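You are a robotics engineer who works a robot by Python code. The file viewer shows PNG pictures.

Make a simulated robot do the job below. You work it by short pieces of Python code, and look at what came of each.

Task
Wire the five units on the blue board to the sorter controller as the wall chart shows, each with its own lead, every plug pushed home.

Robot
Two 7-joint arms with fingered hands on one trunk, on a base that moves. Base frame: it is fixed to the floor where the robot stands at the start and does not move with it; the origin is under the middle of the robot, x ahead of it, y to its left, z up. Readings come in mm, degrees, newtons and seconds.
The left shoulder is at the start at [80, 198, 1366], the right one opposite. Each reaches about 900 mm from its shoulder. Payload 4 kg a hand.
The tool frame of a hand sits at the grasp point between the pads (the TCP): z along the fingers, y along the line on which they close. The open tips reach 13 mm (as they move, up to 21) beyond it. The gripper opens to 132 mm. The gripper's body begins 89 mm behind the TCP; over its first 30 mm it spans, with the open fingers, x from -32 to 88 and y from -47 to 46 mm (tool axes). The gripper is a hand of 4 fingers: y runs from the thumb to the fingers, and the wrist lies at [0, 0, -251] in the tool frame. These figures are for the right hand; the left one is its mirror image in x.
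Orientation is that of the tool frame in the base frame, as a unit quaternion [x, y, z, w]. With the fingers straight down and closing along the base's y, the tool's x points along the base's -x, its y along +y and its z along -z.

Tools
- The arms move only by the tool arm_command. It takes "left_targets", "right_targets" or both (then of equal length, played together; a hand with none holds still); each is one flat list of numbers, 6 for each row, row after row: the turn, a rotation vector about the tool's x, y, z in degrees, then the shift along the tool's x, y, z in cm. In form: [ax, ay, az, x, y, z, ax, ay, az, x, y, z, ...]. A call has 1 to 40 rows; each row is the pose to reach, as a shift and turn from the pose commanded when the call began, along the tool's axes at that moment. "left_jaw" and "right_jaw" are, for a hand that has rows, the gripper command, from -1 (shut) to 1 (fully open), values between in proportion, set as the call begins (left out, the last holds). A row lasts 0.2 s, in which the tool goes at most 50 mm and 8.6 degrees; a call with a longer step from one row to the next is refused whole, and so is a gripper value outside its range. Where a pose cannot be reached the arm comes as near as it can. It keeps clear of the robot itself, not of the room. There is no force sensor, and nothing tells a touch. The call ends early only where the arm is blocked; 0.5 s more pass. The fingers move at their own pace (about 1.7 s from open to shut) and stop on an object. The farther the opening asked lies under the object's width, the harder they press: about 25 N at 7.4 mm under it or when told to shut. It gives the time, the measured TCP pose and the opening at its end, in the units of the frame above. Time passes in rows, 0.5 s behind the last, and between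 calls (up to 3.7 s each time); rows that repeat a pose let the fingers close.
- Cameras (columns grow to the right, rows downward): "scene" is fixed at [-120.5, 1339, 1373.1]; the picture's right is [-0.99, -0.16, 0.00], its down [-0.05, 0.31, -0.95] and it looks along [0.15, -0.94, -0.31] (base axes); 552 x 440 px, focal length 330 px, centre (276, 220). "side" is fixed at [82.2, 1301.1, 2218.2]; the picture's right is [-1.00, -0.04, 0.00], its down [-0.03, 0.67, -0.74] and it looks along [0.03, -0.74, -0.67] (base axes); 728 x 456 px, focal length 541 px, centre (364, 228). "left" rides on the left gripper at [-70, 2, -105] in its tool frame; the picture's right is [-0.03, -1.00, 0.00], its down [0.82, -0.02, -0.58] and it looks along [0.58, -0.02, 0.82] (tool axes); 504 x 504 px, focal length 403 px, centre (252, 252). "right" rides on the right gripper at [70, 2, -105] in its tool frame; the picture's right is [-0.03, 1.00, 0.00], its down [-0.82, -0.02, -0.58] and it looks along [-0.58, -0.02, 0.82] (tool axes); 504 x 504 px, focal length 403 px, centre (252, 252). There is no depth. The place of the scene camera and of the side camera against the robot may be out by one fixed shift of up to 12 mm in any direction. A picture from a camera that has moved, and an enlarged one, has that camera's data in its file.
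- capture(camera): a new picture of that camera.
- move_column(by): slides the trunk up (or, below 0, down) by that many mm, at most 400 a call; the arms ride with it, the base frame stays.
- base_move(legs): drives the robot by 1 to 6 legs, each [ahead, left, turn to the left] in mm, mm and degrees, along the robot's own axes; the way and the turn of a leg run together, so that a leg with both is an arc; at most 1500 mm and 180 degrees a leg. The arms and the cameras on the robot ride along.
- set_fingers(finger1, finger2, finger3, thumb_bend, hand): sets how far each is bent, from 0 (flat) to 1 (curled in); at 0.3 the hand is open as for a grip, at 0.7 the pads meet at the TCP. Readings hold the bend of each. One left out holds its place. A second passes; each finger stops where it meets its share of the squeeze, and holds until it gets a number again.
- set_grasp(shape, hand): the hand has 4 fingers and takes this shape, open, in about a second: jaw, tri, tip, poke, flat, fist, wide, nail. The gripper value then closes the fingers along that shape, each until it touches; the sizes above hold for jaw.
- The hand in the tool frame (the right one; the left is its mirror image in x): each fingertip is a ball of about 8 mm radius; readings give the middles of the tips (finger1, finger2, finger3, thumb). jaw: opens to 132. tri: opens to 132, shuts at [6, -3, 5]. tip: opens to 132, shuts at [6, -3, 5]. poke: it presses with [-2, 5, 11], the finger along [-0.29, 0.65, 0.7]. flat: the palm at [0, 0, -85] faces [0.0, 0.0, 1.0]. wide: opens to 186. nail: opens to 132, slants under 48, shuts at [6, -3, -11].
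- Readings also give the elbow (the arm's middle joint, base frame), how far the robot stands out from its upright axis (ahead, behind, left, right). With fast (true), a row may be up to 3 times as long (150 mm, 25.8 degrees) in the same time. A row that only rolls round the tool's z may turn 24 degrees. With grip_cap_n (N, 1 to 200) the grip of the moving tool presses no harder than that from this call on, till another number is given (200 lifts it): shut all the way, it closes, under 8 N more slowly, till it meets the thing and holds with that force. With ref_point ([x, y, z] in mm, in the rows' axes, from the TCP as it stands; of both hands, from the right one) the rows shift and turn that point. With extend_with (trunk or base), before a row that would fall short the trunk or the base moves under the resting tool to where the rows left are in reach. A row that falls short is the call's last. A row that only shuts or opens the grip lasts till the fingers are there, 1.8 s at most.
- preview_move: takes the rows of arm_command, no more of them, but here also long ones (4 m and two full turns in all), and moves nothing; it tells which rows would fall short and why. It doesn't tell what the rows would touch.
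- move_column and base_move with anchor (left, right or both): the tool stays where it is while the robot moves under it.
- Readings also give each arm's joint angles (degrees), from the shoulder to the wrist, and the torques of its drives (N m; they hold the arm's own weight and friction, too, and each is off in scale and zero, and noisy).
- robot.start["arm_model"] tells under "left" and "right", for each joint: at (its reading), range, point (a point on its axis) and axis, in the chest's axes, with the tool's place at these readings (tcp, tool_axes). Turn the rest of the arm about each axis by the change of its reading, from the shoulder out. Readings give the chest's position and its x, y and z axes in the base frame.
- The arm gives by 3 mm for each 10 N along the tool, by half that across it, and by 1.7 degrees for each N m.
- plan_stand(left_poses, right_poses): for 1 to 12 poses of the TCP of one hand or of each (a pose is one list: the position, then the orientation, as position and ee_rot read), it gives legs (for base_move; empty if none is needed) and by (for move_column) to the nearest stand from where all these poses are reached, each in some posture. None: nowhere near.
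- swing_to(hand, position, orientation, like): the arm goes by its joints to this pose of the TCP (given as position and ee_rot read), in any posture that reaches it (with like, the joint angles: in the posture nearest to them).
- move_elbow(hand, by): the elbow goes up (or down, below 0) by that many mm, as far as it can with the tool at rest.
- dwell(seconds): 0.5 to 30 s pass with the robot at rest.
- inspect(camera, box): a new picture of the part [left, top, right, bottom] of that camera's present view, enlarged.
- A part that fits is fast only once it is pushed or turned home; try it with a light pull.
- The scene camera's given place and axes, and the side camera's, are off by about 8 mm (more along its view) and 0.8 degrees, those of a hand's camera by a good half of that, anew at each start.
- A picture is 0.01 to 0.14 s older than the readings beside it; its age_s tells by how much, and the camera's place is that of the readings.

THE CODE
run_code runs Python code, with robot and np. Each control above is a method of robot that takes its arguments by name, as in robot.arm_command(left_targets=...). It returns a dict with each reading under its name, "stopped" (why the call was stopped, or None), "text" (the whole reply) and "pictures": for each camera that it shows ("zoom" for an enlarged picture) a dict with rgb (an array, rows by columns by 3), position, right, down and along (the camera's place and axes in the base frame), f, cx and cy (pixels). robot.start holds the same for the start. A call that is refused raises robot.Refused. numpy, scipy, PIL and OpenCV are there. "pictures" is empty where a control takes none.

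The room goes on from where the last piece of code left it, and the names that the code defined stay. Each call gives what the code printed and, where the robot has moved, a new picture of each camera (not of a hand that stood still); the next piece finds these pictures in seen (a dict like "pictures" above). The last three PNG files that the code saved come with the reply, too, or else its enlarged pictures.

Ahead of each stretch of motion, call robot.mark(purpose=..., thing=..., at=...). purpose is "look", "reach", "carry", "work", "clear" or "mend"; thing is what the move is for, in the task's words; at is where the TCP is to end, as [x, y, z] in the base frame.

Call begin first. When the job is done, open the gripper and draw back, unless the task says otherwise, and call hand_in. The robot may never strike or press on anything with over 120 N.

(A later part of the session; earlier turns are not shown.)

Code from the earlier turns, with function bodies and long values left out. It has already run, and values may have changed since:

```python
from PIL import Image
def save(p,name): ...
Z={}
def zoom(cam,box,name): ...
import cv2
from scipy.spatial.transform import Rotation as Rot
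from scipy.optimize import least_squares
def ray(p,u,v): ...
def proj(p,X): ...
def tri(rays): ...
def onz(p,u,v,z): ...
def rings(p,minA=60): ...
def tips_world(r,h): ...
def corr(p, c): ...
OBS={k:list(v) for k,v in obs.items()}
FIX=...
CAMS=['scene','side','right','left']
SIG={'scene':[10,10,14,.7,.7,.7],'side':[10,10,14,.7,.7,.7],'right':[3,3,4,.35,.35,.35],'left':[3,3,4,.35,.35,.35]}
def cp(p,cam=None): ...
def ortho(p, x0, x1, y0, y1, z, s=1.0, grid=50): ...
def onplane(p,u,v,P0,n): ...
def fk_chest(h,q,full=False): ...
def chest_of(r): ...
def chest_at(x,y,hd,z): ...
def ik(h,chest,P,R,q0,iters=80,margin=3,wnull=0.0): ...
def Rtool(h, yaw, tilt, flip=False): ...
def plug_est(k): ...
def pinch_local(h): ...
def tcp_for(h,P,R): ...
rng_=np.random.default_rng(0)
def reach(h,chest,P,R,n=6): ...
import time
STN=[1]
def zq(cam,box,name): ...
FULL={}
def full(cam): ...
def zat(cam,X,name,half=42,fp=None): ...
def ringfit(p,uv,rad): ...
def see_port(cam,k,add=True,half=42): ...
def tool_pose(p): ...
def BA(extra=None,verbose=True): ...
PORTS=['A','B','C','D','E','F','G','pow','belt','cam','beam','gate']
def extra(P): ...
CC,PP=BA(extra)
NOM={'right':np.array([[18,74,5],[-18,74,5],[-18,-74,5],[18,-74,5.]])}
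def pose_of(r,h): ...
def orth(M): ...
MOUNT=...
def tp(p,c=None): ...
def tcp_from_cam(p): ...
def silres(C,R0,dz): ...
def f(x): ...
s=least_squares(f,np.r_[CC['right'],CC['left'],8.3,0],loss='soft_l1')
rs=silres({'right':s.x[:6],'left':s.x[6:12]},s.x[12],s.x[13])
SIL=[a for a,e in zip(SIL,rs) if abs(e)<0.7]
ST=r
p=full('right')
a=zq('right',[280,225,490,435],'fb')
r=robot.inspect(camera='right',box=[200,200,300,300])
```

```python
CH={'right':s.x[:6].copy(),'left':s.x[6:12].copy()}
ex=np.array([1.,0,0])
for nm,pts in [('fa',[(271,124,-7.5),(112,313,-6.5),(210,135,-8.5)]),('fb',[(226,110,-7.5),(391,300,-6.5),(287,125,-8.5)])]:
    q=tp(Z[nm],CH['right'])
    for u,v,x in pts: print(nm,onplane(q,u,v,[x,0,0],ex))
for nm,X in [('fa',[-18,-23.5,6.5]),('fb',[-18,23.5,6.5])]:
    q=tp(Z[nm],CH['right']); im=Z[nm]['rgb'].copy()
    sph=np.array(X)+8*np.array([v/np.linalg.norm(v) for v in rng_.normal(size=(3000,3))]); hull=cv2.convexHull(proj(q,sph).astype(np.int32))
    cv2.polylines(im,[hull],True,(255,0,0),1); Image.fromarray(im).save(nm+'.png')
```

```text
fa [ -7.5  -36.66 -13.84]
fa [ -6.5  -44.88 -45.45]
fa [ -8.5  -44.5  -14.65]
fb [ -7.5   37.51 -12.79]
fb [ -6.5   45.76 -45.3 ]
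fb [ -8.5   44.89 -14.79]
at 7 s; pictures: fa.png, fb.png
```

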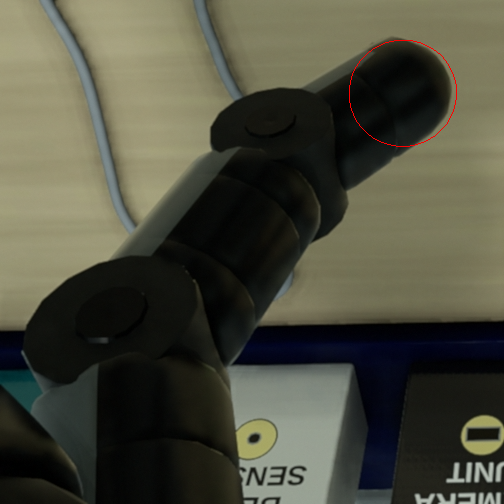

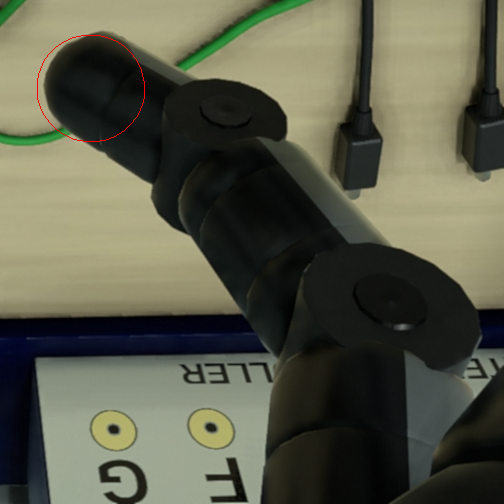

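```python
from scipy.interpolate import PchipInterpolator, CubicSpline
def pinch_local(h): return np.array([-18. if h=='right' else 18.,0,5.7])
CMD={h:pose_of(ST,h) for h in ['left','right']}
YAW={'right':-6.0,'left':174.0}
def state_of(h,P,R,near):
    yv=R[:,1]; yaw=np.degrees(np.arctan2(yv[1],yv[0]))-(90 if h=='right' else -90)
    yaw=near+(yaw-near+180)%360-180
    f=np.array([np.cos(np.radians(yaw)),np.sin(np.radians(yaw)),0]); tilt=np.degrees(np.arctan2(R[:,2]@f,-R[2,2]))
    return np.r_[P+R@pinch_local(h),yaw,tilt]
def st(h): return state_of(h,*CMD[h],YAW[h])
def pose_from(h,s_,roll=0):
    R=Rtool(h,s_[3],s_[4])
    if roll:
        f=np.array([np.cos(np.radians(s_[3])),np.sin(np.radians(s_[3])),0]); R=Rot.from_rotvec(f*np.radians(roll)).as_matrix()@R
    return tcp_for(h,s_[:3],R),R
def plan(h,wps,step=35,astep=7.5,n=None,roll=0):
    W=np.array([st(h)]+[list(w) for w in wps],float)
    seg=np.maximum(np.linalg.norm(np.diff(W[:,:3],axis=0),axis=1)/step,np.linalg.norm(np.diff(W[:,3:],axis=0),axis=1)/astep)+1e-3
    t=np.r_[0,np.cumsum(seg)]
    if len(W)>2:
        d=PchipInterpolator(t,W).derivative()(t); d[0]=(W[1]-W[0])/seg[0]; d[-1]=(W[-1]-W[-2])/seg[-1]
        from scipy.interpolate import CubicHermiteSpline
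        f=CubicHermiteSpline(t,W,d)
    else: f=PchipInterpolator(t,W)
    tt=np.linspace(0,t[-1],400); S=f(tt)
    c=np.r_[0,np.cumsum(np.maximum(np.linalg.norm(np.diff(S[:,:3],axis=0),axis=1)/step,np.linalg.norm(np.diff(S[:,3:],axis=0),axis=1)/astep)+1e-9)]
    N=n or (int(np.ceil(c[-1]))+(2 if c[-1]>3 else 0)); N=max(N,1)
    w=np.ones(N)
    if N>=5: w[0]=.5; w[-1]=.3; w[-2]=.7
    u=np.cumsum(w)/w.sum()*c[-1]
    return [pose_from(h,f(np.interp(x,c,tt)),roll) for x in u],W[-1]
def rows_of(h,poses):
    P0,R0=CMD[h]; out=[]
    for P,R in poses:
        out+=list(np.degrees(Rot.from_matrix(R0.T@R).as_rotvec()))+list(R0.T@(P-P0)/10)
    return [round(float(x),4) for x in out]
def brief(r):
    print('t',r['clock'],'stopped',r['stopped'],'chest z',r['chest position'][2])
    for h in ['left','right']:
        print(h,'meas',state_of(h,*pose_of(r,h),YAW[h]),'cmd',st(h),'q',r[h+'_joint angles'],'elbow',r[h+'_elbow'])
def go(preview=False,roll=0,**kw):
    global ST
    pl={h:plan(h,roll=roll,**(w if isinstance(w,dict) else dict(wps=w))) for h,w in kw.items()}
    N=max(len(p[0]) for p in pl.values())
    for h,w in kw.items():
        if len(pl[h][0])<N: pl[h]=plan(h,n=N,roll=roll,**(w if isinstance(w,dict) else dict(wps=w)))
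    args={h+'_targets':rows_of(h,pl[h][0]) for h in pl}
    if preview:
        r=robot.preview_move(**args); print(N,'rows:',r['text']); return r
    r=robot.arm_command(**args); ST=r; STN[0]+=1
    for h in pl:
        YAW[h]=pl[h][1][3]; CMD[h]=pl[h][0][-1]
    if r['stopped']:
        print('STOPPED',r['stopped'])
        for h in pl: CMD[h]=pose_of(r,h)
    print(N,'rows'); brief(r); return r
for h in ['left','right']: print(st(h), np.degrees(Rot.from_matrix(pose_from(h,st(h))[1].T@CMD[h][1]).as_rotvec()))
ZT=779.3
def plug_est(k,back=24):
    d=PP[k+'t']-PP[k+'b']; d[2]=0; d/=np.linalg.norm(d)
    c=PP[k+'b']+d*(back-3); c[2]=ZT+9
    return c,np.degrees(np.arctan2(d[1],d[0]))
c,yw=plug_est('g2'); print(c,yw)
A1=dict(right=[[585,-60,900,70,7],[c[0],c[1],c[2]+35,yw,10]],left=[[580,220,935,264,5],[560,290,910,354,10]])
go(preview=True,**A1)
```

```text
[575.89  69.92 949.5  174.16  -0.01] [ 0.11  0.   -0.  ]
[ 576.31 -206.76  949.83   -5.96    0.11] [-0.12  0.    0.  ]
[602.68  30.3  788.3 ] 121.38075321587782
27 rows: left hand would fall short: row 7, 8, 9, 10, 11, 12, 13, 14, 15, 16, 17, 18, 19, 20, 21, 22, 23, 24, 25, 26, 27 (row 7: the arm would meet the robot's body; short by 4.0 mm and 2.0 degrees; the last pose is in reach with the trunk moved by 50.0 mm; with extend_with the robot looks for a place from which the rows are in reach)
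left fingertips at the last pose, as now bent (base frame): [[517.0, 220.0, 905.0], [552.0, 216.0, 911.0], [568.0, 363.0, 911.0], [533.0, 367.0, 905.0]]
right fingertips at the last pose, as now bent (base frame): [[535.0, -55.0, 835.0], [581.0, 19.0, 822.0], [622.0, 44.0, 822.0], [707.0, 50.0, 837.0]]
at 7 s; pictures: scene, side
```

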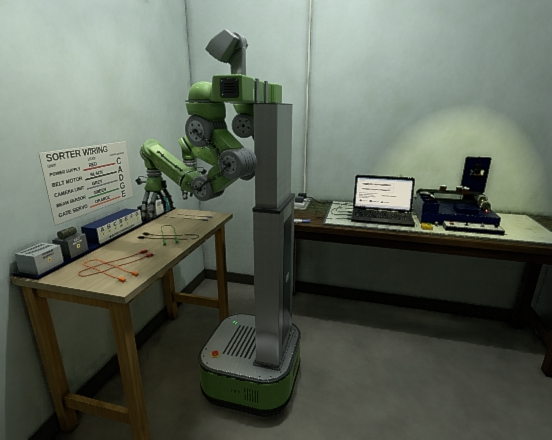

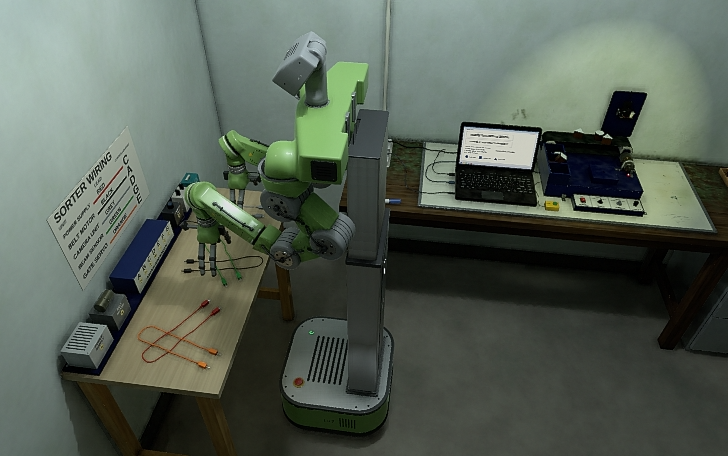

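```python
A1=dict(right=[[585,-60,900,70,7],[c[0],c[1],c[2]+35,yw,10]],left=[[640,210,925,264,5],[670,290,900,354,10]])
r=go(preview=True,**A1)
```

```text
27 rows: left hand would fall short: row 8, 9, 10, 11, 12, 13, 14, 15, 16, 17, 18, 19, 20, 21, 22, 23, 24, 25, 26, 27 (row 8: the arm would meet the robot's body; short by 7.0 mm and 4.0 degrees; another posture of the arm reaches the last pose; with extend_with the robot looks for a place from which the rows are in reach)
left fingertips at the last pose, as now bent (base frame): [[627.0, 220.0, 895.0], [662.0, 216.0, 901.0], [678.0, 363.0, 901.0], [643.0, 367.0, 895.0]]
right fingertips at the last pose, as now bent (base frame): [[535.0, -55.0, 835.0], [581.0, 19.0, 822.0], [622.0, 44.0, 822.0], [707.0, 50.0, 837.0]]
at 7 s; pictures: scene, side
```

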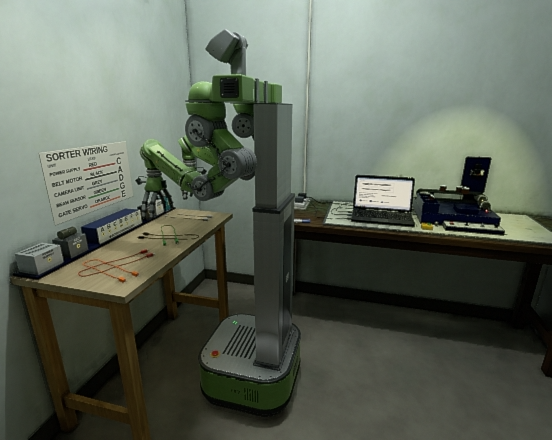

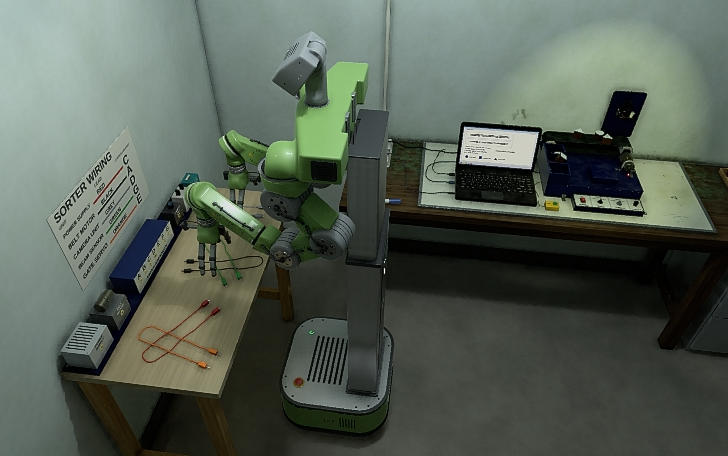

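```python
def pv(**kw):
    import io,contextlib
    b=io.StringIO()
    with contextlib.redirect_stdout(b): r=go(preview=True,**kw)
    t=[l for l in r['text'].split('\n') if 'fingertips' not in l]
    print(b.getvalue().split(':')[0],'|',' '.join(t)[:420] if 'short' in r['text'] else 'OK')
for L in ([[680,130,900,240,0],[700,260,880,354,10]],
          [[700,130,920,240,0],[740,260,900,354,10]],
          [[640,140,880,240,0],[660,230,860,354,10]],
          [[640,140,900,240,0],[680,200,880,354,10]],
          [[640,140,900,174,5],[660,260,880,174,10]],
          [[660,140,900,200,5],[700,260,880,234,10]],
          ):
    print(L); pv(left=L)
print(pv(right=A1['right']))
```

```text
[[680, 130, 900, 240, 0], [700, 260, 880, 354, 10]]
27 rows | OK
[[700, 130, 920, 240, 0], [740, 260, 900, 354, 10]]
27 rows | OK
[[640, 140, 880, 240, 0], [660, 230, 860, 354, 10]]
27 rows | OK
[[640, 140, 900, 240, 0], [680, 200, 880, 354, 10]]
27 rows | OK
[[640, 140, 900, 174, 5], [660, 260, 880, 174, 10]]
9 rows | OK
[[660, 140, 900, 200, 5], [700, 260, 880, 234, 10]]
11 rows | OK
20 rows | right hand would fall short: row 19, 20 (row 19: the arm would meet the other arm; short by 3.0 mm and 1.0 degrees; the last pose is in reach with the trunk moved by -50.0 mm; with extend_with the robot looks for a place from which the rows are in reach)
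None
at 7 s; pictures: scene, side
```

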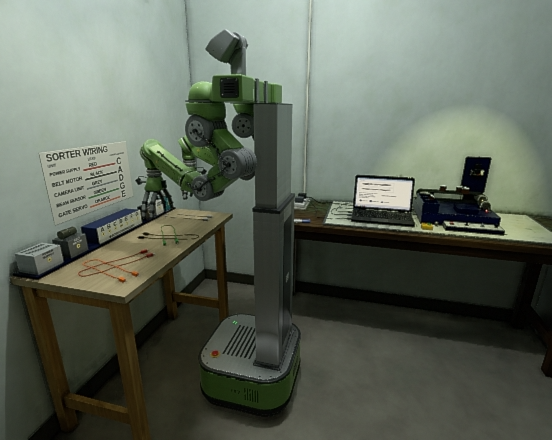

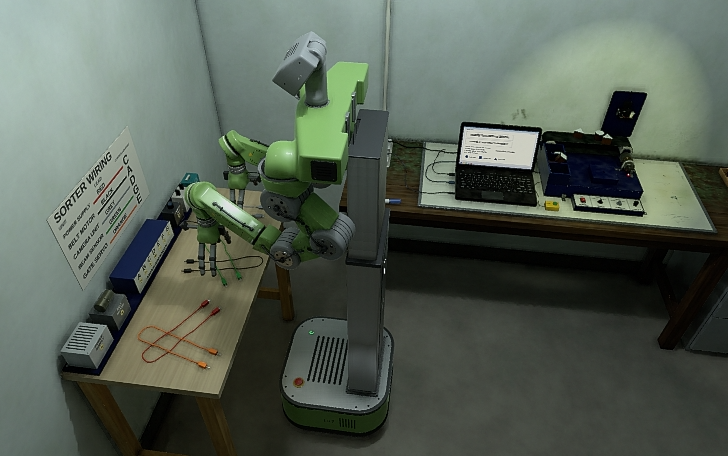

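```python
A1=dict(right=[[585,-70,900,65,7],[c[0],c[1],c[2]+35,yw,10]],left=[[680,150,900,240,0],[700,265,880,354,10]])
r=robot.preview_move
import io,contextlib
def safe_go(**kw):
    b=io.StringIO()
    with contextlib.redirect_stdout(b): r=go(preview=True,**kw)
    if 'short' in r['text']: print('NOT MOVED',b.getvalue()); return None
    return go(**kw)
robot.mark(purpose='reach',thing='green lead plug',at=[round(x) for x in pose_from('right',A1['right'][-1])[0]])
r=safe_go(**A1)
if r:
    print(r['right_fingertips'],r['right_bend'])
    for h in ['left','right']:
        p=full(h); print(h,'from cam',state_of(h,*tcp_from_cam(p),YAW[h]), p['position'], r['pictures'][h]['position'] if h in r['pictures'] else None)
```

```text
27 rows
t 13.2 stopped None chest z 1300.3
left meas [700.52 264.05 879.45 354.01  10.11] cmd [700. 265. 880. 354.  10.] q [23.6, -4.2, 20.1, 110.1, 115.4, 158.4, -0.5] elbow [380.9, 189.6, 980.7]
right meas [602.4   30.09 823.3  121.22   9.65] cmd [602.68  30.3  823.3  121.38  10.  ] q [-35.5, -15.2, 63.5, 52.4, 145.5, 125.8, -44.2] elbow [366.1, -171.8, 1053.1]
[[18.3, 101.7, -12.0], [-18.1, 21.6, 6.0], [-18.2, -20.7, 4.9], [17.7, -99.3, -13.0]] [0.03, 0.62, 0.62, 0.0]
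left from cam [700.97 263.45 881.73 353.99  10.09] [595.3 272.4 975.3] None
right from cam [601.51  32.04 821.86 121.33   9.84] [654.9 -59.1 915.9] None
at 13 s; pictures: scene, right, left, side
```

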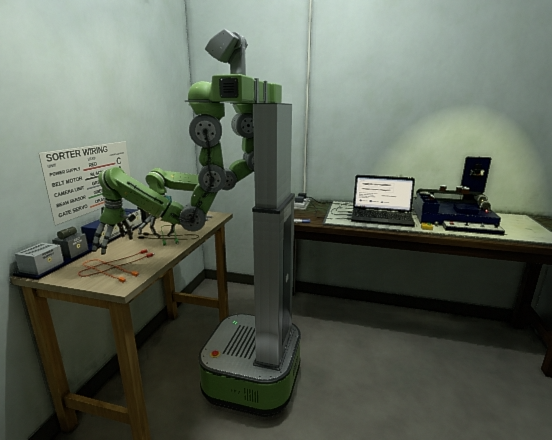

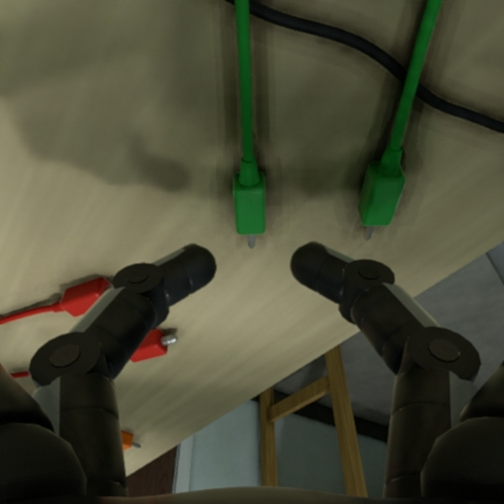

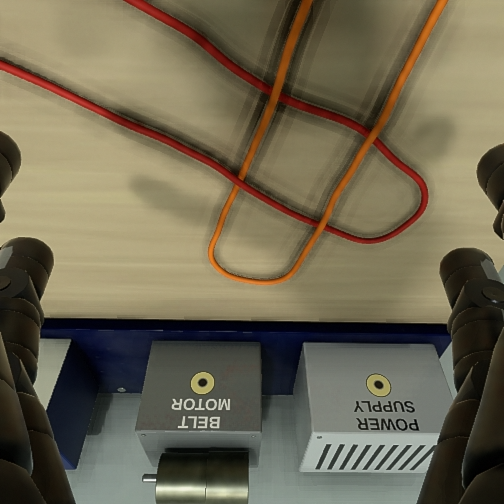

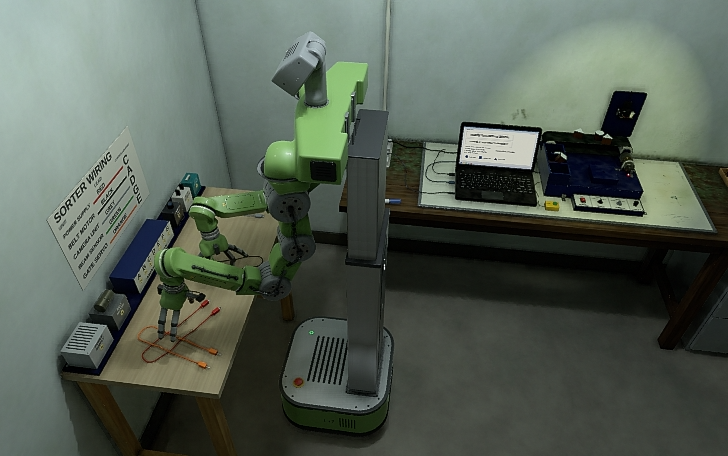

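```python
TCPS={}  # (hand,stn)->(P,R)
def avg_pose(ps,ws):
    ws=np.array(ws)/np.sum(ws)
    return sum(w*p[0] for w,p in zip(ws,ps)),Rot.from_matrix([p[1] for p in ps]).mean(weights=ws).as_matrix()
for h in ['left','right']:
    TCPS[h,0]=avg_pose([pose_of(robot.start,h),tcp_from_cam(dict(robot.start['pictures'][h],cam=h))],[.7,.3])
TCPS['left',1]=avg_pose([(np.array([593.9,68.1,955.5]),Rot.from_quat([0.051,0.999,-0.001,0]).as_matrix()),tcp_from_cam(Z['L1g'])],[.7,.3])
TCPS['right',1]=avg_pose([(np.array([558.4,-204.8,955.8]),Rot.from_quat([0.052,0.999,0.001,0.001]).as_matrix()),tcp_from_cam(Z['R1y'])],[.7,.3])
def note_stn(h):
    p=full(h); TCPS[h,STN[0]]=avg_pose([pose_of(ST,h),tcp_from_cam(p)],[.75,.25]); return p
def wp(p,c=None,sn=None):
    h=p['cam']
    if h not in('left','right'): return corr(p,CC[h] if c is None else c)
    q=tp(p,c); P,R=TCPS[h,p['stn']]
    if sn is not None: P=P+sn[:3]; R=Rot.from_rotvec(np.radians(sn[3:])).as_matrix()@R
    q['position']=P+R@q['position']
    for k in('right','down','along'): q[k]=R@q[k]
    return q
cp=lambda p,cam=None: wp(p)
for h in ['left','right']: note_stn(h)
for k in ['belt','pow']: see_port('left',k)
a=zat('right',c+[0,0,-3],'R3g2',55); save(a,'a.png')
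c1,_=plug_est('g1'); a=zat('right',c1+[0,0,-3],'R3g1',55); save(a,'b.png')
a=zq('right',[50,260,190,400],'R3r'); save(a,'c.png')
```

```text
belt pred [251.55 250.69] found [267.52 229.03 129.71 143.     1.  ] mm/px 0.126
pow pred [250.39 253.67] found [255.77 230.21 119.75 151.96   1.  ] mm/px 0.127
at 13 s; pictures: a.png, b.png, c.png
```

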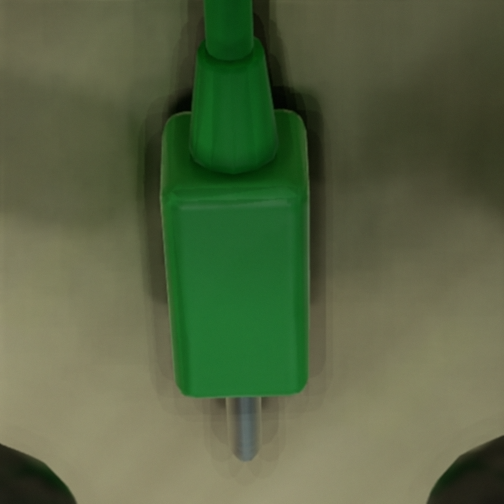

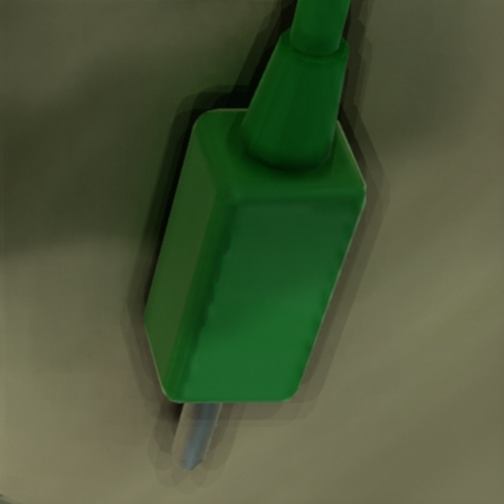

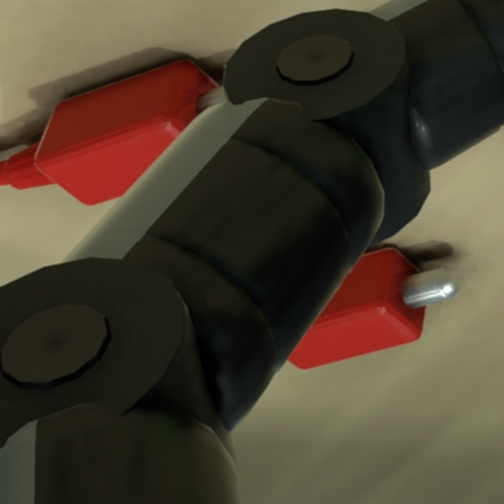

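```python
def fib(n):
    i=np.arange(n)+.5; ph=np.arccos(1-2*i/n); th=np.pi*(1+5**.5)*i
    return np.c_[np.cos(th)*np.sin(ph),np.sin(th)*np.sin(ph),np.cos(ph)]
SPH=fib(120); CIR=np.array([[0,np.cos(a),np.sin(a)] for a in np.linspace(0,2*np.pi,24,endpoint=False)])
DIM={'jack':dict(L=26,W=13,H=13,r=1.5,pl=14,pr=1.75,bl=10,b0=3.7,b1=2.6),
     'barrel':dict(L=26,W=13,H=13,r=1.5,pl=9.5,pr=2.75,bl=10,b0=3.7,b1=2.6),
     'usb':dict(L=26,W=16,H=11,r=1.5,pl=10,pw=12,ph=4.5,bl=10,b0=3.7,b1=2.6)}
KIND={'g':'jack','o':'jack','r':'barrel','k':'barrel','y':'usb'}
def parts(d):
    r=d['r']; cs=np.array([[a,b,c] for a in(-1,1) for b in(-1,1) for c in(-1,1)])
    body=(cs*[d['L']/2-r,d['W']/2-r,d['H']/2-r])[:,None]+r*SPH[None]; body=body.reshape(-1,3)
    x0=d['L']/2
    if 'pr' in d: pin=np.vstack([CIR*d['pr']+[x0,0,0],SPH*d['pr']+[x0+d['pl']-d['pr'],0,0]])
    else:
        q=np.array([[0,b,c] for b in(-1,1) for c in(-1,1)])
        pin=np.vstack([q*[0,d['pw']/2,d['ph']/2]+[x0,0,0],q*[0,d['pw']/2,d['ph']/2]+[x0+d['pl']-2,0,0],q*[0,d['pw']/2-.7,d['ph']/2-.9]+[x0+d['pl'],0,0]])
    boot=np.vstack([CIR*d['b0']+[-x0,0,0],CIR*d['b1']+[-x0-d['bl'],0,0]])
    cab=np.vstack([CIR*2.6+[-x0-d['bl'],0,0],CIR*3+[-x0-d['bl']-8,0,0]])
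    return dict(body=body,pin=pin,boot=boot,cab=cab)
def Rp(yaw,pitch=0,roll=0): return Rot.from_euler('ZYX',[yaw,-pitch,roll],degrees=True).as_matrix()
def hull2(q,X):
    uv=proj(q,X).astype(np.float32); return cv2.convexHull(uv)[:,0].astype(float)
def feat(p,col):
    lab=cv2.cvtColor(p['rgb'],cv2.COLOR_RGB2LAB).astype(np.float32); rgb=p['rgb'].astype(np.float32)+8; sm=rgb.sum(2)
    if col=='g': f=(rgb[...,1]-rgb[...,0])/sm*400
    elif col in 'ro': f=(rgb[...,0]-rgb[...,1])/sm*400
    elif col=='y' or col=='pin': f=(rgb[...,2]-rgb[...,0])/sm*800
    else: f=-lab[...,0]
    return cv2.GaussianBlur(f,(0,0),1.2)
def sample(f,pts): return cv2.remap(f,(pts[...,0]-.5).astype(np.float32),(pts[...,1]-.5).astype(np.float32),cv2.INTER_LINEAR,borderMode=cv2.BORDER_REPLICATE)
def inside(h,pts,m=0): 
    hh=h.astype(np.float32).reshape(-1,1,2); return np.array([cv2.pointPolygonTest(hh,(float(a),float(b)),True)>-m for a,b in pts],bool)
def edge_pts(q,col,d,C,R,win,occl=(),use=('body','pin','boot'),thr=1.0):
    pr=parts(d); Hs={k:hull2(q,v@R.T+C) for k,v in pr.items()}; out=[]; H,W=q['rgb'].shape[:2]
    sc=q['f']/((C-q['position'])@q['along']); w=win*sc
    for k in use:
        h=Hs[k]; e=np.roll(h,-1,0)-h; ln=np.linalg.norm(e,axis=1); cum=np.r_[0,np.cumsum(ln)]
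        ss=np.arange(0,cum[-1],max(3,sc*.7)); idx=np.searchsorted(cum,ss,'right')-1
        pts=h[idx]+e[idx]*((ss-cum[idx])/ln[idx])[:,None]; n=np.c_[e[idx,1],-e[idx,0]]/ln[idx,None]
        n*=np.sign(((pts-h.mean(0))*n).sum(1))[:,None]
        ok=(pts[:,0]>3)&(pts[:,0]<W-3)&(pts[:,1]>3)&(pts[:,1]<H-3)
        for k2 in Hs:
            if k2!=k: ok&=~inside(Hs[k2],pts,sc*.6)
        for o in occl: ok&=~inside(o,pts,sc*.5)
        pts,n=pts[ok],n[ok]
        if not len(pts): continue
        key='_f'+(col if k!='pin' else 'pin')
        if key not in q['_c']: q['_c'][key]=feat(q,col if k!='pin' else 'pin')
        t=np.arange(-w,w+.1,.5); v=sample(q['_c'][key],pts[:,None]+n[:,None]*t[None,:,None]); g=-np.gradient(v,axis=1)*2
        j=(g*np.exp(-.5*(t/w)**2)).argmax(1); gm=g[np.arange(len(j)),j]
        for a,b,jj,gg in zip(pts,n,j,gm):
            if gg>thr and 0<jj<len(t)-1: out.append((k,a+b*t[jj],b,sc))
    return out
def edge_res(q,E,d,C,R):
    pr=parts(d); out=[]
    for k in ('body','pin','boot'):
        e=[x for x in E if x[0]==k]
        if not e: continue
        uv=proj(q,pr[k]@R.T+C); P=np.array([x[1] for x in e]); N=np.array([x[2] for x in e])
        out.append(((P*N).sum(1)-(uv@N.T).max(0))/e[0][3])
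    return np.concatenate(out) if out else np.zeros(0)
def draw(q,d,C,R,E=(),gain=.75):
    im=(255*(q['rgb']/255.)**gain).astype(np.uint8)
    for k,v in parts(d).items():
        if k!='cab': cv2.polylines(im,[np.round(hull2(q,v@R.T+C)*8-4).astype(np.int32)],True,(255,0,255),1,cv2.LINE_AA,3)
    for e in E: cv2.circle(im,tuple(np.round(e[1]-.5).astype(int).tolist()),1,(0,255,255),-1)
    return im
def fitplug(views,col,x0,mk,sig,occl=None,wins=(3,2,1,.6,.5),use=('body','pin','boot')):
    # mk(x)->(dims,C,R); views: corrected pictures
    x=np.array(x0,float); x0=np.array(x0,float)
    for q in views: q['_c']={}
    for win in wins:
        d,C,R=mk(x); Es=[edge_pts(q,col,d,C,R,win,(occl[i] if occl else ()),use) for i,q in enumerate(views)]
        def f(x):
            d,C,R=mk(x); return np.r_[np.concatenate([edge_res(q,E,d,C,R) for q,E in zip(views,Es)])/0.25,(x-x0)/sig]
        s_=least_squares(f,x,loss='cauchy',f_scale=max(1,win*1.5),diff_step=None,x_scale=1.0); x=s_.x
    r=f(x)[:-len(x)]*.25; d,C,R=mk(x)
    print('n',len(r),'med err',np.median(abs(r)).round(2),'x',x,'sd',np.sqrt(np.diag(np.linalg.pinv(s_.jac.T@s_.jac))))
    return x,[draw(q,d,C,R,E) for q,E in zip(views,Es)]
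CC['right']=CH['right'].copy(); CC['left']=CH['left'].copy()
def onT(k,nm,x0):
    x,ims=fitplug([wp(Z[nm])],k[0],x0,lambda x:(DIM[KIND[k[0]]],np.array([x[0],x[1],ZT+6.5]),Rp(x[2])),np.array([10,10,10.]),wins=(5,3,2,1,.6))
    return x,ims[0]
xa,ia=onT('g2','R3g2',[c[0],c[1],yw]); xb,ib=onT('g2','L1g',[c[0],c[1],yw])
xc,ic=onT('g1','R3g1',[c1[0],c1[1],120]); xd,id_=onT('g1','L1g',[c1[0],c1[1],120])
Image.fromarray(np.vstack([np.hstack([ia,ib]),np.hstack([ic,id_])])).save('a.png')
```

```text
n 120 med err 0.18 x [602.47  32.05 121.21] sd [0.07 0.1  0.17]
n 169 med err 0.1 x [604.09  32.34 121.57] sd [0.04 0.06 0.1 ]
n 127 med err 0.23 x [557.22   0.71 119.98] sd [0.1  0.15 0.19]
n 171 med err 0.13 x [559.51   0.76 119.56] sd [0.05 0.07 0.12]
at 13 s; pictures: a.png
```

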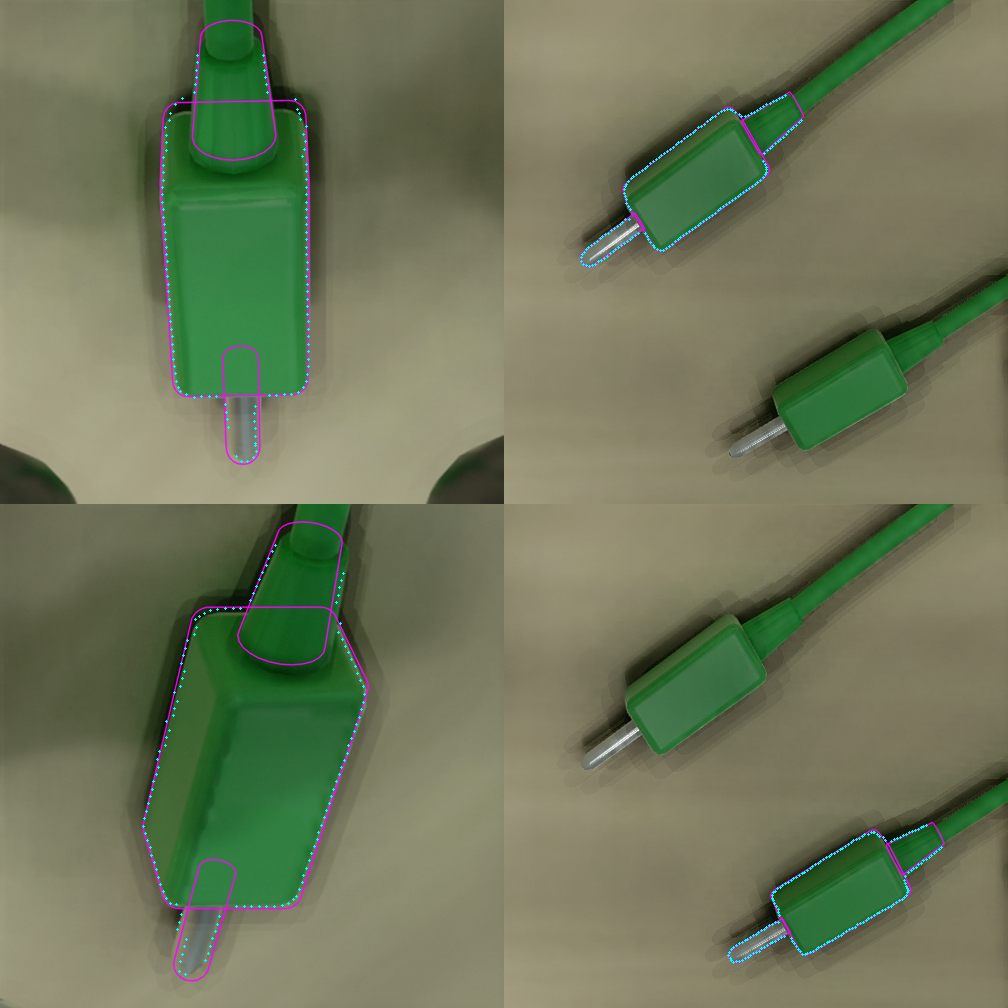

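```python
res={}
for k,nm,x0 in [('g2','R3g2',xa),('g2','L1g',xb),('g1','R3g1',xc),('g1','L1g',xd)]:
    def mk(x):
        d=dict(DIM['jack']); d.update(L=x[3],W=x[4],H=x[5],pl=x[6],r=x[7],pr=x[8],b0=x[9],b1=x[10])
        return d,np.array([x[0],x[1],ZT+6.5]),Rp(x[2])
    x,ims=fitplug([wp(Z[nm])],'g',np.r_[x0,25,13,13,14,1.5,1.75,3.7,2.6],mk,np.array([10,10,10,2,2,.3,2,.5,.3,.5,.5]),wins=(2,1.5,1,.6))
def mk(x):
    d=dict(DIM['barrel']); d.update(L=x[3],W=x[4],H=x[5],pl=x[6],r=x[7],pr=x[8],b0=x[9],b1=x[10])
    return d,np.array([x[0],x[1],ZT+6.5]),Rp(x[2])
cr,yr=plug_est('r2')
x,im1=fitplug([wp(Z['L1r'])],'r',[cr[0],cr[1],yr,25,13,13,9.5,1.5,2.75,3.7,2.6],mk,np.array([10,10,10,2,2,1,2,.5,.3,.5,.5]),wins=(5,3,2,1.5,1,.6))
def mk(x):
    d=dict(DIM['usb']); d.update(L=x[3],W=x[4],H=x[5],pl=x[6],r=x[7],pw=x[8],b0=x[9],b1=x[10])
    return d,np.array([x[0],x[1],ZT+x[5]/2]),Rp(x[2])
cr,yr=plug_est('y1')
x,im2=fitplug([wp(Z['R1y'])],'y',[cr[0],cr[1],yr,25,16,11,10,1.5,12,3.7,2.6],mk,np.array([10,10,10,2,2,2,2,.5,1,.5,.5]),wins=(5,3,2,1.5,1,.6))
Image.fromarray(np.hstack([im1[0],im2[0]])).save('a.png')
```

```text
n 123 med err 0.05 x [602.04  32.59 122.03  24.66  12.56  13.11  13.91   1.57   0.78   3.7    2.71] sd [0.05 0.07 0.12 0.49 0.09 0.35 0.45 0.28 0.07 0.5  0.07]
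n 163 med err 0.08 x [603.93  32.56 121.58  25.73  13.23  12.98  13.68   2.25   1.76   4.16   2.6 ] sd [0.04 0.07 0.12 0.22 0.19 0.3  0.18 0.32 0.05 0.06 0.5 ]
n 128 med err 0.05 x [556.9    1.   119.9   25.83  13.01  12.13  12.89   2.07   1.03   3.78   2.6 ] sd [0.05 0.06 0.2  0.38 0.23 0.45 0.45 0.47 0.09 0.07 0.5 ]
n 167 med err 0.05 x [559.23   1.   119.02  25.37  12.56  13.04  13.84   1.71   1.79   3.77   2.6 ] sd [0.04 0.05 0.13 0.16 0.26 0.3  0.17 0.27 0.05 0.06 0.5 ]
n 156 med err 0.06 x [ 603.56  162.33 -125.87   25.74   12.35   14.11    9.29    1.91    2.73    3.7     3.11] sd [0.05 0.08 0.12 0.29 0.39 0.9  0.21 0.37 0.06 0.5  0.06]
n 166 med err 0.17 x [ 543.94 -330.2   177.88   25.98   17.69    9.01    9.09    2.     10.59    4.3     2.58] sd [0.1  0.18 0.32 0.27 0.41 0.68 0.15 0.52 0.25 0.11 0.5 ]
at 13 s; pictures: a.png
```

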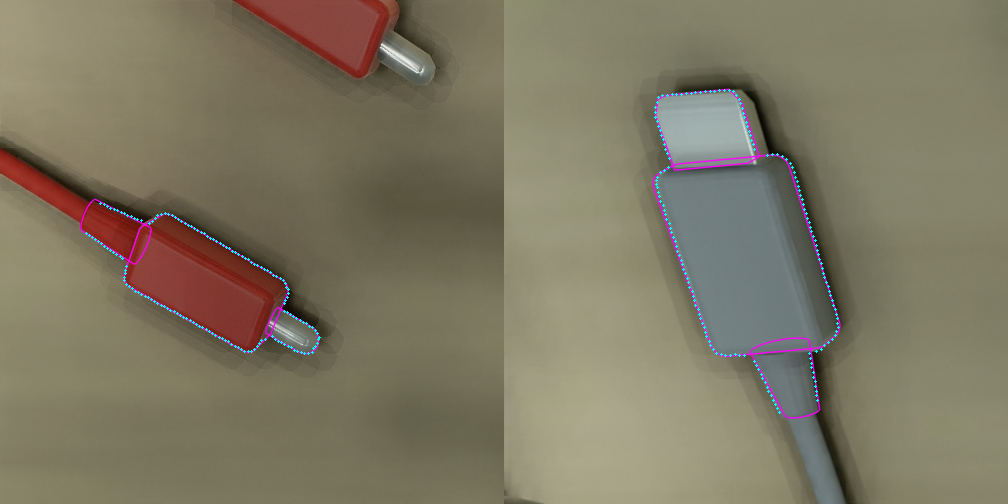

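```python
DIM['jack'].update(L=25.8,W=12.9,H=12.9,r=1.9,pl=13.8,b0=3.9,b1=2.6); DIM['barrel'].update(L=25.8,W=12.9,H=12.9,r=1.9,pl=9.4,b0=3.9,b1=2.8)
def add_plug_obs(k,nm,x0,use=('body','boot')):
    q=wp(Z[nm]); d=DIM[KIND[k[0]]]
    x,ims=fitplug([q],k[0],np.r_[x0[:3],ZT+d['H']/2],lambda x:(d,np.array([x[0],x[1],x[3]]),Rp(x[2])),np.array([10,10,10.,5]),wins=(3,2,1,.6),use=use)
    C=np.array([x[0],x[1],x[3]]); OBS.setdefault(k+'c',[]); OBS[k+'c']=[o for o in OBS[k+'c'] if o[0]!=nm]+[(nm,*proj(q,C))]
    PP.setdefault(k+'c',C); return x,ims[0]
for k,nm,x0 in [('g2','R3g2',xa),('g2','L1g',xb),('g1','R3g1',xc),('g1','L1g',xd),('g2','rG',xa),('g1','rG',xc),('g2','sdG',xa),('g1','sdG',xc),('g2','scG',xa),('g1','scG',xc)]:
    add_plug_obs(k,nm,x0)
OBS['r2t'].append(('R3r',456,287))
for k in ['g1b','g2b']: OBS[k].append(('R3'+k[:2],*{'g2b':(230,47),'g1b':(315,47)}[k]))
SILX=np.array([8.14,0,0.])
SILD={}
for h,i,u,v in SIL:
    p=Z[f'tip_{h}{i}']; SILD.setdefault(h,[]).append(np.r_[(u-p['cx'])/p['f'],(v-p['cy'])/p['f'],1,NOM[h][i]])
SILD={h:np.array(v) for h,v in SILD.items()}
def silres2(C,sx):
    out=[]
    for h,a in SILD.items():
        q=tp(Z[f'tip_{h}0'],C[h]); M=np.array([q['right'],q['down'],q['along']]); d=a[:,:3]@M; d/=np.linalg.norm(d,axis=1)[:,None]
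        X=a[:,3:]+[sx[1]*(1 if h=='right' else -1),0,sx[2]]
        out.append(np.linalg.norm(np.cross(X-q['position'],d),axis=1)-sx[0])
    return np.concatenate(out)
SN={}
def BA(extra=None,verbose=True):
    global SILX
    names=list(OBS)
    key=lambda n:(Z[n]['cam'],Z[n]['stn'] if Z[n]['cam'] in('left','right') else 0)
    stns=sorted({key(n) for k in names for n,_,_ in OBS[k] if Z[n]['cam'] in('left','right')})
    X0=np.array([PP[k] if k in PP else tri([ray(wp(Z[n]),u,v) for n,u,v in OBS[k]])[0] for k in names]); ns=len(stns)*6
    G={}
    for i,k in enumerate(names):
        for n,u,v in OBS[k]:
            p=Z[n]; sg=(0.15 if (k in PORTS and n[:4] in('righ','left')) else 0.25 if (k[-1]=='c' and p['cam'] in('left','right')) else 0.6 if p['cam'] in('left','right') else 0.7)
            G.setdefault(key(n),[p,[],[]]); G[key(n)][1].append([i,(u-p['cx'])/p['f'],(v-p['cy'])/p['f'],sg]); G[key(n)][2]+= [(k,n)]*2
    for g in G.values(): g[1]=np.array(g[1])
    def unpack(x): return {c:x[6*i:6*i+6] for i,c in enumerate(CAMS)},x[24:27],dict(zip(stns,x[27:27+ns].reshape(-1,6))),x[27+ns:].reshape(-1,3)
    def res(x,tag=False):
        C,sx,S,X=unpack(x); out=[]; tags=[]; Q={}
        for ky,(p,a,tg) in G.items():
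            q=Q[ky]=wp(p,C[ky[0]],S.get(ky)); D=(X[a[:,0].astype(int)]-q['position'])@np.array([q['right'],q['down'],q['along']]).T
            out.append(((D[:,:2]-a[:,1:3]*D[:,2:])/a[:,3:]).ravel()); tags+=tg
        for Xf,n,u,v in FIX:
            p=dict(Q[key(n)]); p.update(f=Z[n]['f'],cx=Z[n]['cx'],cy=Z[n]['cy']); d=np.linalg.norm(Xf-p['position']); out.append((proj(p,Xf)-[u,v])*d/p['f']/2.0); tags+=[('fix',n)]*2
        e=silres2(C,sx)/0.8; out.append(e); tags+=[('sil','')]*len(e)
        out.append(sx[1:]/1.0); tags+=[('sx','')]*2
        for c_ in CAMS: out.append(C[c_]/SIG[c_]); tags+=[('prior',c_)]*6
        for s_ in stns: out.append(S[s_]/[.5,.5,.5,.12,.12,.12]); tags+=[('stn',s_)]*6
        if extra is not None:
            e=np.array(extra(dict(zip(names,X)))); out.append(e); tags+=[('extra','')]*len(e)
        out=np.concatenate(out)
        return (out,tags) if tag else out
    s_=least_squares(res,np.r_[np.concatenate([CC[c_] for c_ in CAMS]),SILX,np.concatenate([SN.get(k,np.zeros(6)) for k in stns]),X0.ravel()],loss='soft_l1',f_scale=2,max_nfev=20)
    C,sx,S,X=unpack(s_.x); r,t=res(s_.x,True); SILX=sx; SN.update(S)
    if verbose:
        sd=np.sqrt(np.diag(np.linalg.pinv(s_.jac.T@s_.jac)))
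        for i,c_ in enumerate(CAMS): print(c_,C[c_],'+-',sd[6*i:6*i+6])
        print('sx',sx,'rms',np.sqrt(np.mean(r**2)).round(2),[(t[i],float(round(r[i],1))) for i in np.argsort(-abs(r))[:6]])
        print('sd D',sd[27+ns+3*names.index('D'):][:3],'sd g2c',sd[27+ns+3*names.index('g2c'):][:3])
    PP.update(dict(zip(names,X))); CC.update(C)
SIG['right']=SIG['left']=[4,4,6,.45,.45,.45]
def extra(P):
    zs=np.array([P[k][2] for k in PORTS]); e=list((zs-zs.mean())/0.1)
    d=P['A']-P['G']; d=d/np.linalg.norm(d); n=np.array([d[1],-d[0],0])
    xs=np.array([P[k]@n for k in PORTS]); e+=list((xs-xs.mean())/0.15)
    e+=[((P[a]-P[b])@d-40)/0.1 for a,b in zip('ABCDEF','BCDEFG')]
    zs=np.array([P[k][2] for k in ['g1t','g2t','o1t','o2t','k1t','k2t','r1t','r2t','g1b','g2b','o1b','o2b','k1b','k2b','r1b','r2b']]); e+=list((zs-zs.mean())/0.7)
    e+=[(P[k][2]-zs.mean())/0.3 for k in P if k[-1]=='c' and k[0] in 'gokr']
    return e
t0=time.time(); BA(extra); print(time.time()-t0)
for k in ['A','D','G','beam','pow','g1c','g2c','g2t','g2b']: print(k,PP[k])
print(SN)
```

```text
n 104 med err 0.04 x [601.06  34.37 121.75 783.24] sd [0.2  0.36 0.16 0.5 ]
n 126 med err 0.06 x [603.99  32.55 121.01 785.79] sd [0.21 0.12 0.17 1.01]
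n 109 med err 0.04 x [555.39   1.94 118.65 783.58] sd [0.3  0.19 0.15 0.41]
n 128 med err 0.07 x [558.22   0.33 118.86 782.99] sd [0.36 0.22 0.19 0.99]
n 75 med err 0.02 x [609.2   37.2  122.12 771.68] sd [1.27 0.74 0.28 1.46]
n 78 med err 0.06 x [562.     4.   120.42 773.81] sd [1.09 0.61 0.29 1.46]
n 61 med err 0.07 x [612.04   6.05 121.18 758.41] sd [2.67 6.54 0.32 7.38]
n 62 med err 0.06 x [559.97  -8.27 119.73 778.06] sd [2.08 5.68 0.23 6.24]
n 36 med err 0.1 x [624.18  -8.87 120.91 768.57] sd [4.97 8.92 0.3  4.07]
n 35 med err 0.12 x [569.17 -24.07 119.16 776.58] sd [4.91 9.6  0.35 4.28]
scene [ 2.96 -5.24 15.5  -0.46 -0.17 -0.39] +- [2.57 1.86 2.67 0.06 0.1  0.1 ]
side [ 1.12  2.48  5.1   0.04  0.57 -0.16] +- [4.18 3.93 3.62 0.11 0.12 0.11]
right [-0.73  2.56 -4.87 -0.29  0.24 -0.21] +- [0.41 0.75 0.76 0.14 0.13 0.08]
left [ 0.47  2.22  4.54 -0.49  0.16 -0.05] +- [0.55 0.88 0.8  0.2  0.18 0.09]
sx [ 8.11  0.59 -0.09] rms 0.4 [(('g1t', 'scG'), -2.3), (('g2t', 'scG'), -2.0), (('y1b', 'scY'), -1.3), (('k1t', 'rG'), 1.2), (('g1c', 'scG'), 1.2), (('k2t', 'rG'), 1.2)]
sd D [0.72 0.62 1.06] sd g2c [0.36 0.4  0.86]
6.469990015029907
A [872.98  73.16 829.34]
D [861.2  -46.26 829.33]
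G [ 849.4  -165.71  829.33]
beam [ 829.71 -365.05  829.33]
pow [899.98 346.97 829.31]
g1c [557.49   0.37 786.11]
g2c [602.37  32.   786.01]
g2t [588.53  54.53 785.24]
g2b [614.14  12.65 785.85]
{('left', 1): array([-0.29, -0.19,  0.06, -0.03,  0.05,  0.01]), ('left', 3): array([-0.  , -0.18,  0.02,  0.01, -0.01, -0.05]), ('right', 0): array([ 0.06,  0.02,  0.32,  0.06, -0.13, -0.05]), ('right', 1): array([-0.25,  0.02,  0.01, -0.01,  0.03, -0.03]), ('right', 3): array([-0.04, -0.16, -0.38, -0.05, -0.01,  0.02])}
at 13 s; pictures: none, as the robot has not moved
```

```python
ZT=779.3
def dirv(yaw): return np.array([np.cos(np.radians(yaw)),np.sin(np.radians(yaw)),0])
g=PP['g2c']-1.5*dirv(121.5); g[2]=787.9
r=safe_go(right=dict(wps=[[*g,121.5,10]],step=10))
note_stn('right')
a=zq('right',[190,190,316,316],'R4'); 
q=tp(a); 
P,R=TCPS['right',STN[0]]; Cw=PP['g2c']; print('pred in tool',R.T@(Cw-P))
x,ims=fitplug([wp(a)],'g',np.r_[Cw[:2],121.5,Cw[2]],lambda x:(DIM['jack'],np.array([x[0],x[1],x[3]]),Rp(x[2])),np.array([10,10,10.,5]),wins=(3,2,1,.6),use=('body','boot'))
Image.fromarray(ims[0]).save('a.png')
```

```text
6 rows
t 14.9 stopped None chest z 1300.4
left meas [700.52 264.05 879.65 354.01  10.11] cmd [700. 265. 880. 354.  10.] q [23.6, -4.2, 20.1, 110.0, 115.4, 158.3, -0.5] elbow [381.8, 189.6, 980.0]
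right meas [603.16  31.37 789.02 121.37   9.7 ] cmd [603.15  30.72 787.9  121.5   10.  ] q [-35.5, -13.3, 57.7, 52.1, 149.4, 119.1, -41.0] elbow [362.3, -173.8, 1041.5]
pred in tool [-18.36   0.03   8.59]
n 95 med err 0.05 x [601.48  34.71 121.84 784.27] sd [0.22 0.37 0.2  0.39]
at 15 s; pictures: scene, right, side, a.png
```

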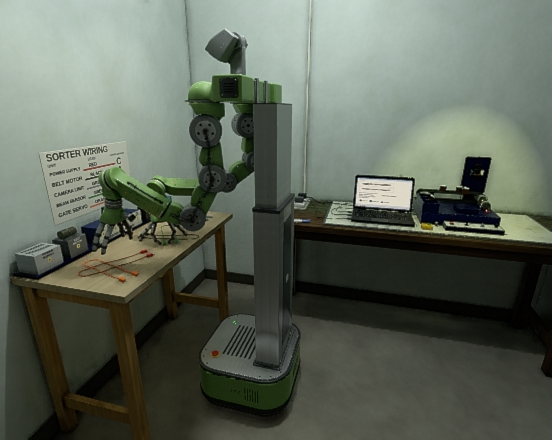

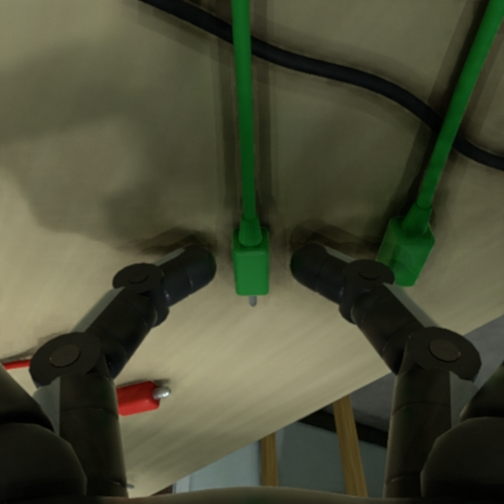

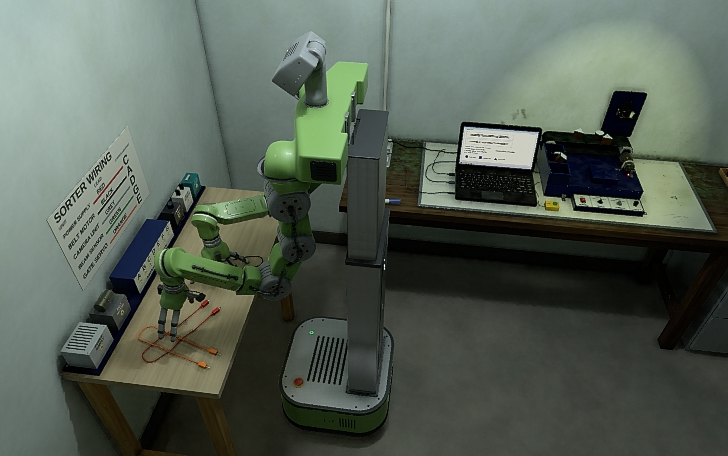

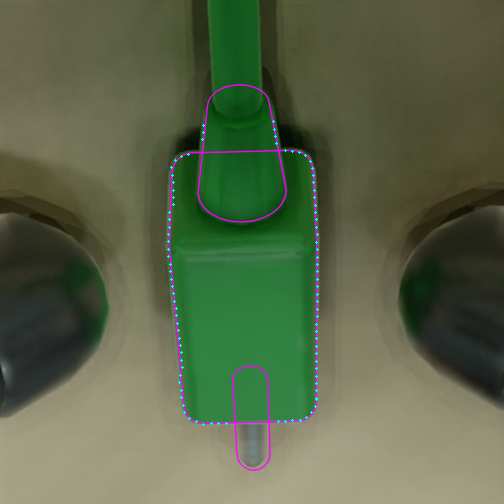

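```python
full('scene');full('side')
print(ST['right_fingertips'],ST['right_joint torques'])
a=zat('scene',PP['g2c'],'s4',14); b=zat('side',PP['g2c'],'d4',18)
save(a,'a.png'); save(b,'b.png')
```

```text
[[18.3, 101.7, -12.0], [-18.1, 21.6, 6.0], [-18.2, -20.7, 4.9], [17.7, -99.3, -13.0]] [1.27, 7.76, 11.11, 4.29, -0.1, 0.01, 0.03]
at 15 s; pictures: a.png, b.png
```

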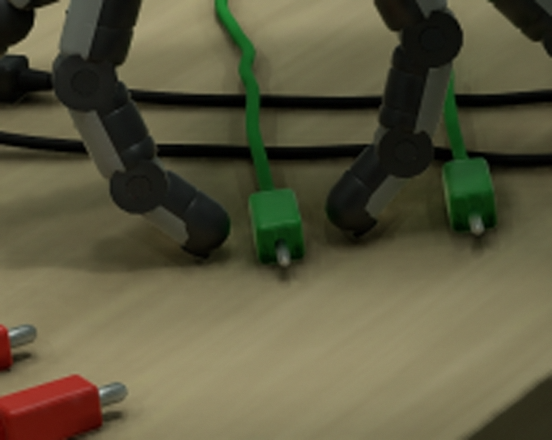

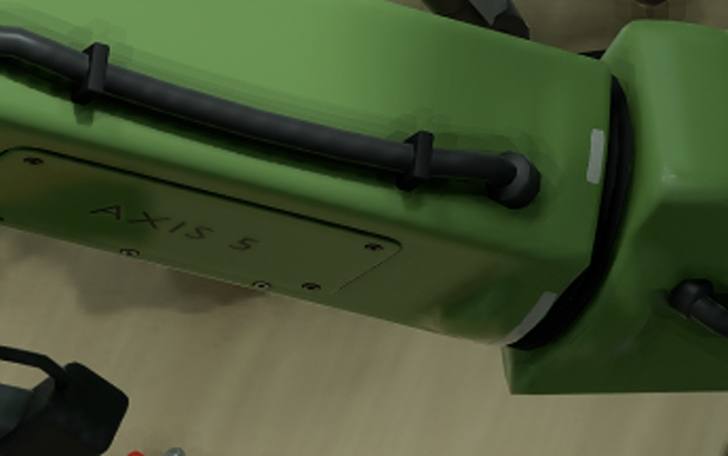

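```python
for k in ['jack','barrel']: DIM[k].update(L=25.5,W=12.7,H=12.7,bl=9.2)
DIM['jack']['pl']=13.6
def fingers(h,b):
    global ST
    r=robot.set_fingers(finger2=b,finger3=b,hand=h); ST=r; STN[0]+=1
    print('t',r['clock'],r[h+'_bend'],r[h+'_fingertips'],state_of(h,*pose_of(r,h),YAW[h])); return r
def Rplug_tool(h,tilt=10):
    return Rtool(h,0,tilt).T
def fing_occl(q,h,w=14.5):
    sx=-18 if h=='right' else 18; out=[]
    for sg in(1,-1):
        out.append(hull2(q,np.vstack([SPH*8.2+[sx,sg*w,5.7],SPH*9+[sx,sg*(w+15),-13]])))
    return out
HOLD={}
def inhand(h,col,tilt=10,show=True,x0=None,sig=(3,3,1.0,5,5,3)):
    a=zq(h,[190,190,316,316],f'IH{STN[0]}'); q=tp(a); d=DIM[KIND[col]]; R0=Rplug_tool(h,tilt); P0=pinch_local(h)
    mk=lambda x:(d,P0+R0@x[:3],R0@Rp(x[3],x[4],x[5]))
    x,ims=fitplug([q],col,[1.5,0,-2.3,0,0,0] if x0 is None else x0,mk,np.array(sig,float),occl=[fing_occl(q,h,d['W']/2+7.5)],wins=(3,2,1,.6),use=('body','boot'))
    _,C,R=mk(x); HOLD[h]=dict(x=x,C=C,R=R,d=d,col=col)
    if show: Image.fromarray(ims[0]).save('ih.png')
    return x
r=fingers('right',0.7)
note_stn('right'); inhand('right','g')
full('scene'); a=zat('scene',PP['g2c'],'s4',14); save(a,'a.png')
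```

```text
t 16.1 [0.03, 0.67, 0.65, 0.0] [[18.3, 101.7, -12.0], [-17.4, 11.7, 8.2], [-18.1, -14.4, 8.1], [17.7, -99.3, -13.0]] [602.57  30.98 792.18 121.32   9.91]
n 78 med err 0.04 x [ 1.9  -1.24 -5.75  0.62  1.05 -0.04] sd [0.67 0.06 0.67 0.25 1.4  0.57]
at 16 s; pictures: scene, side, ih.png, a.png
```

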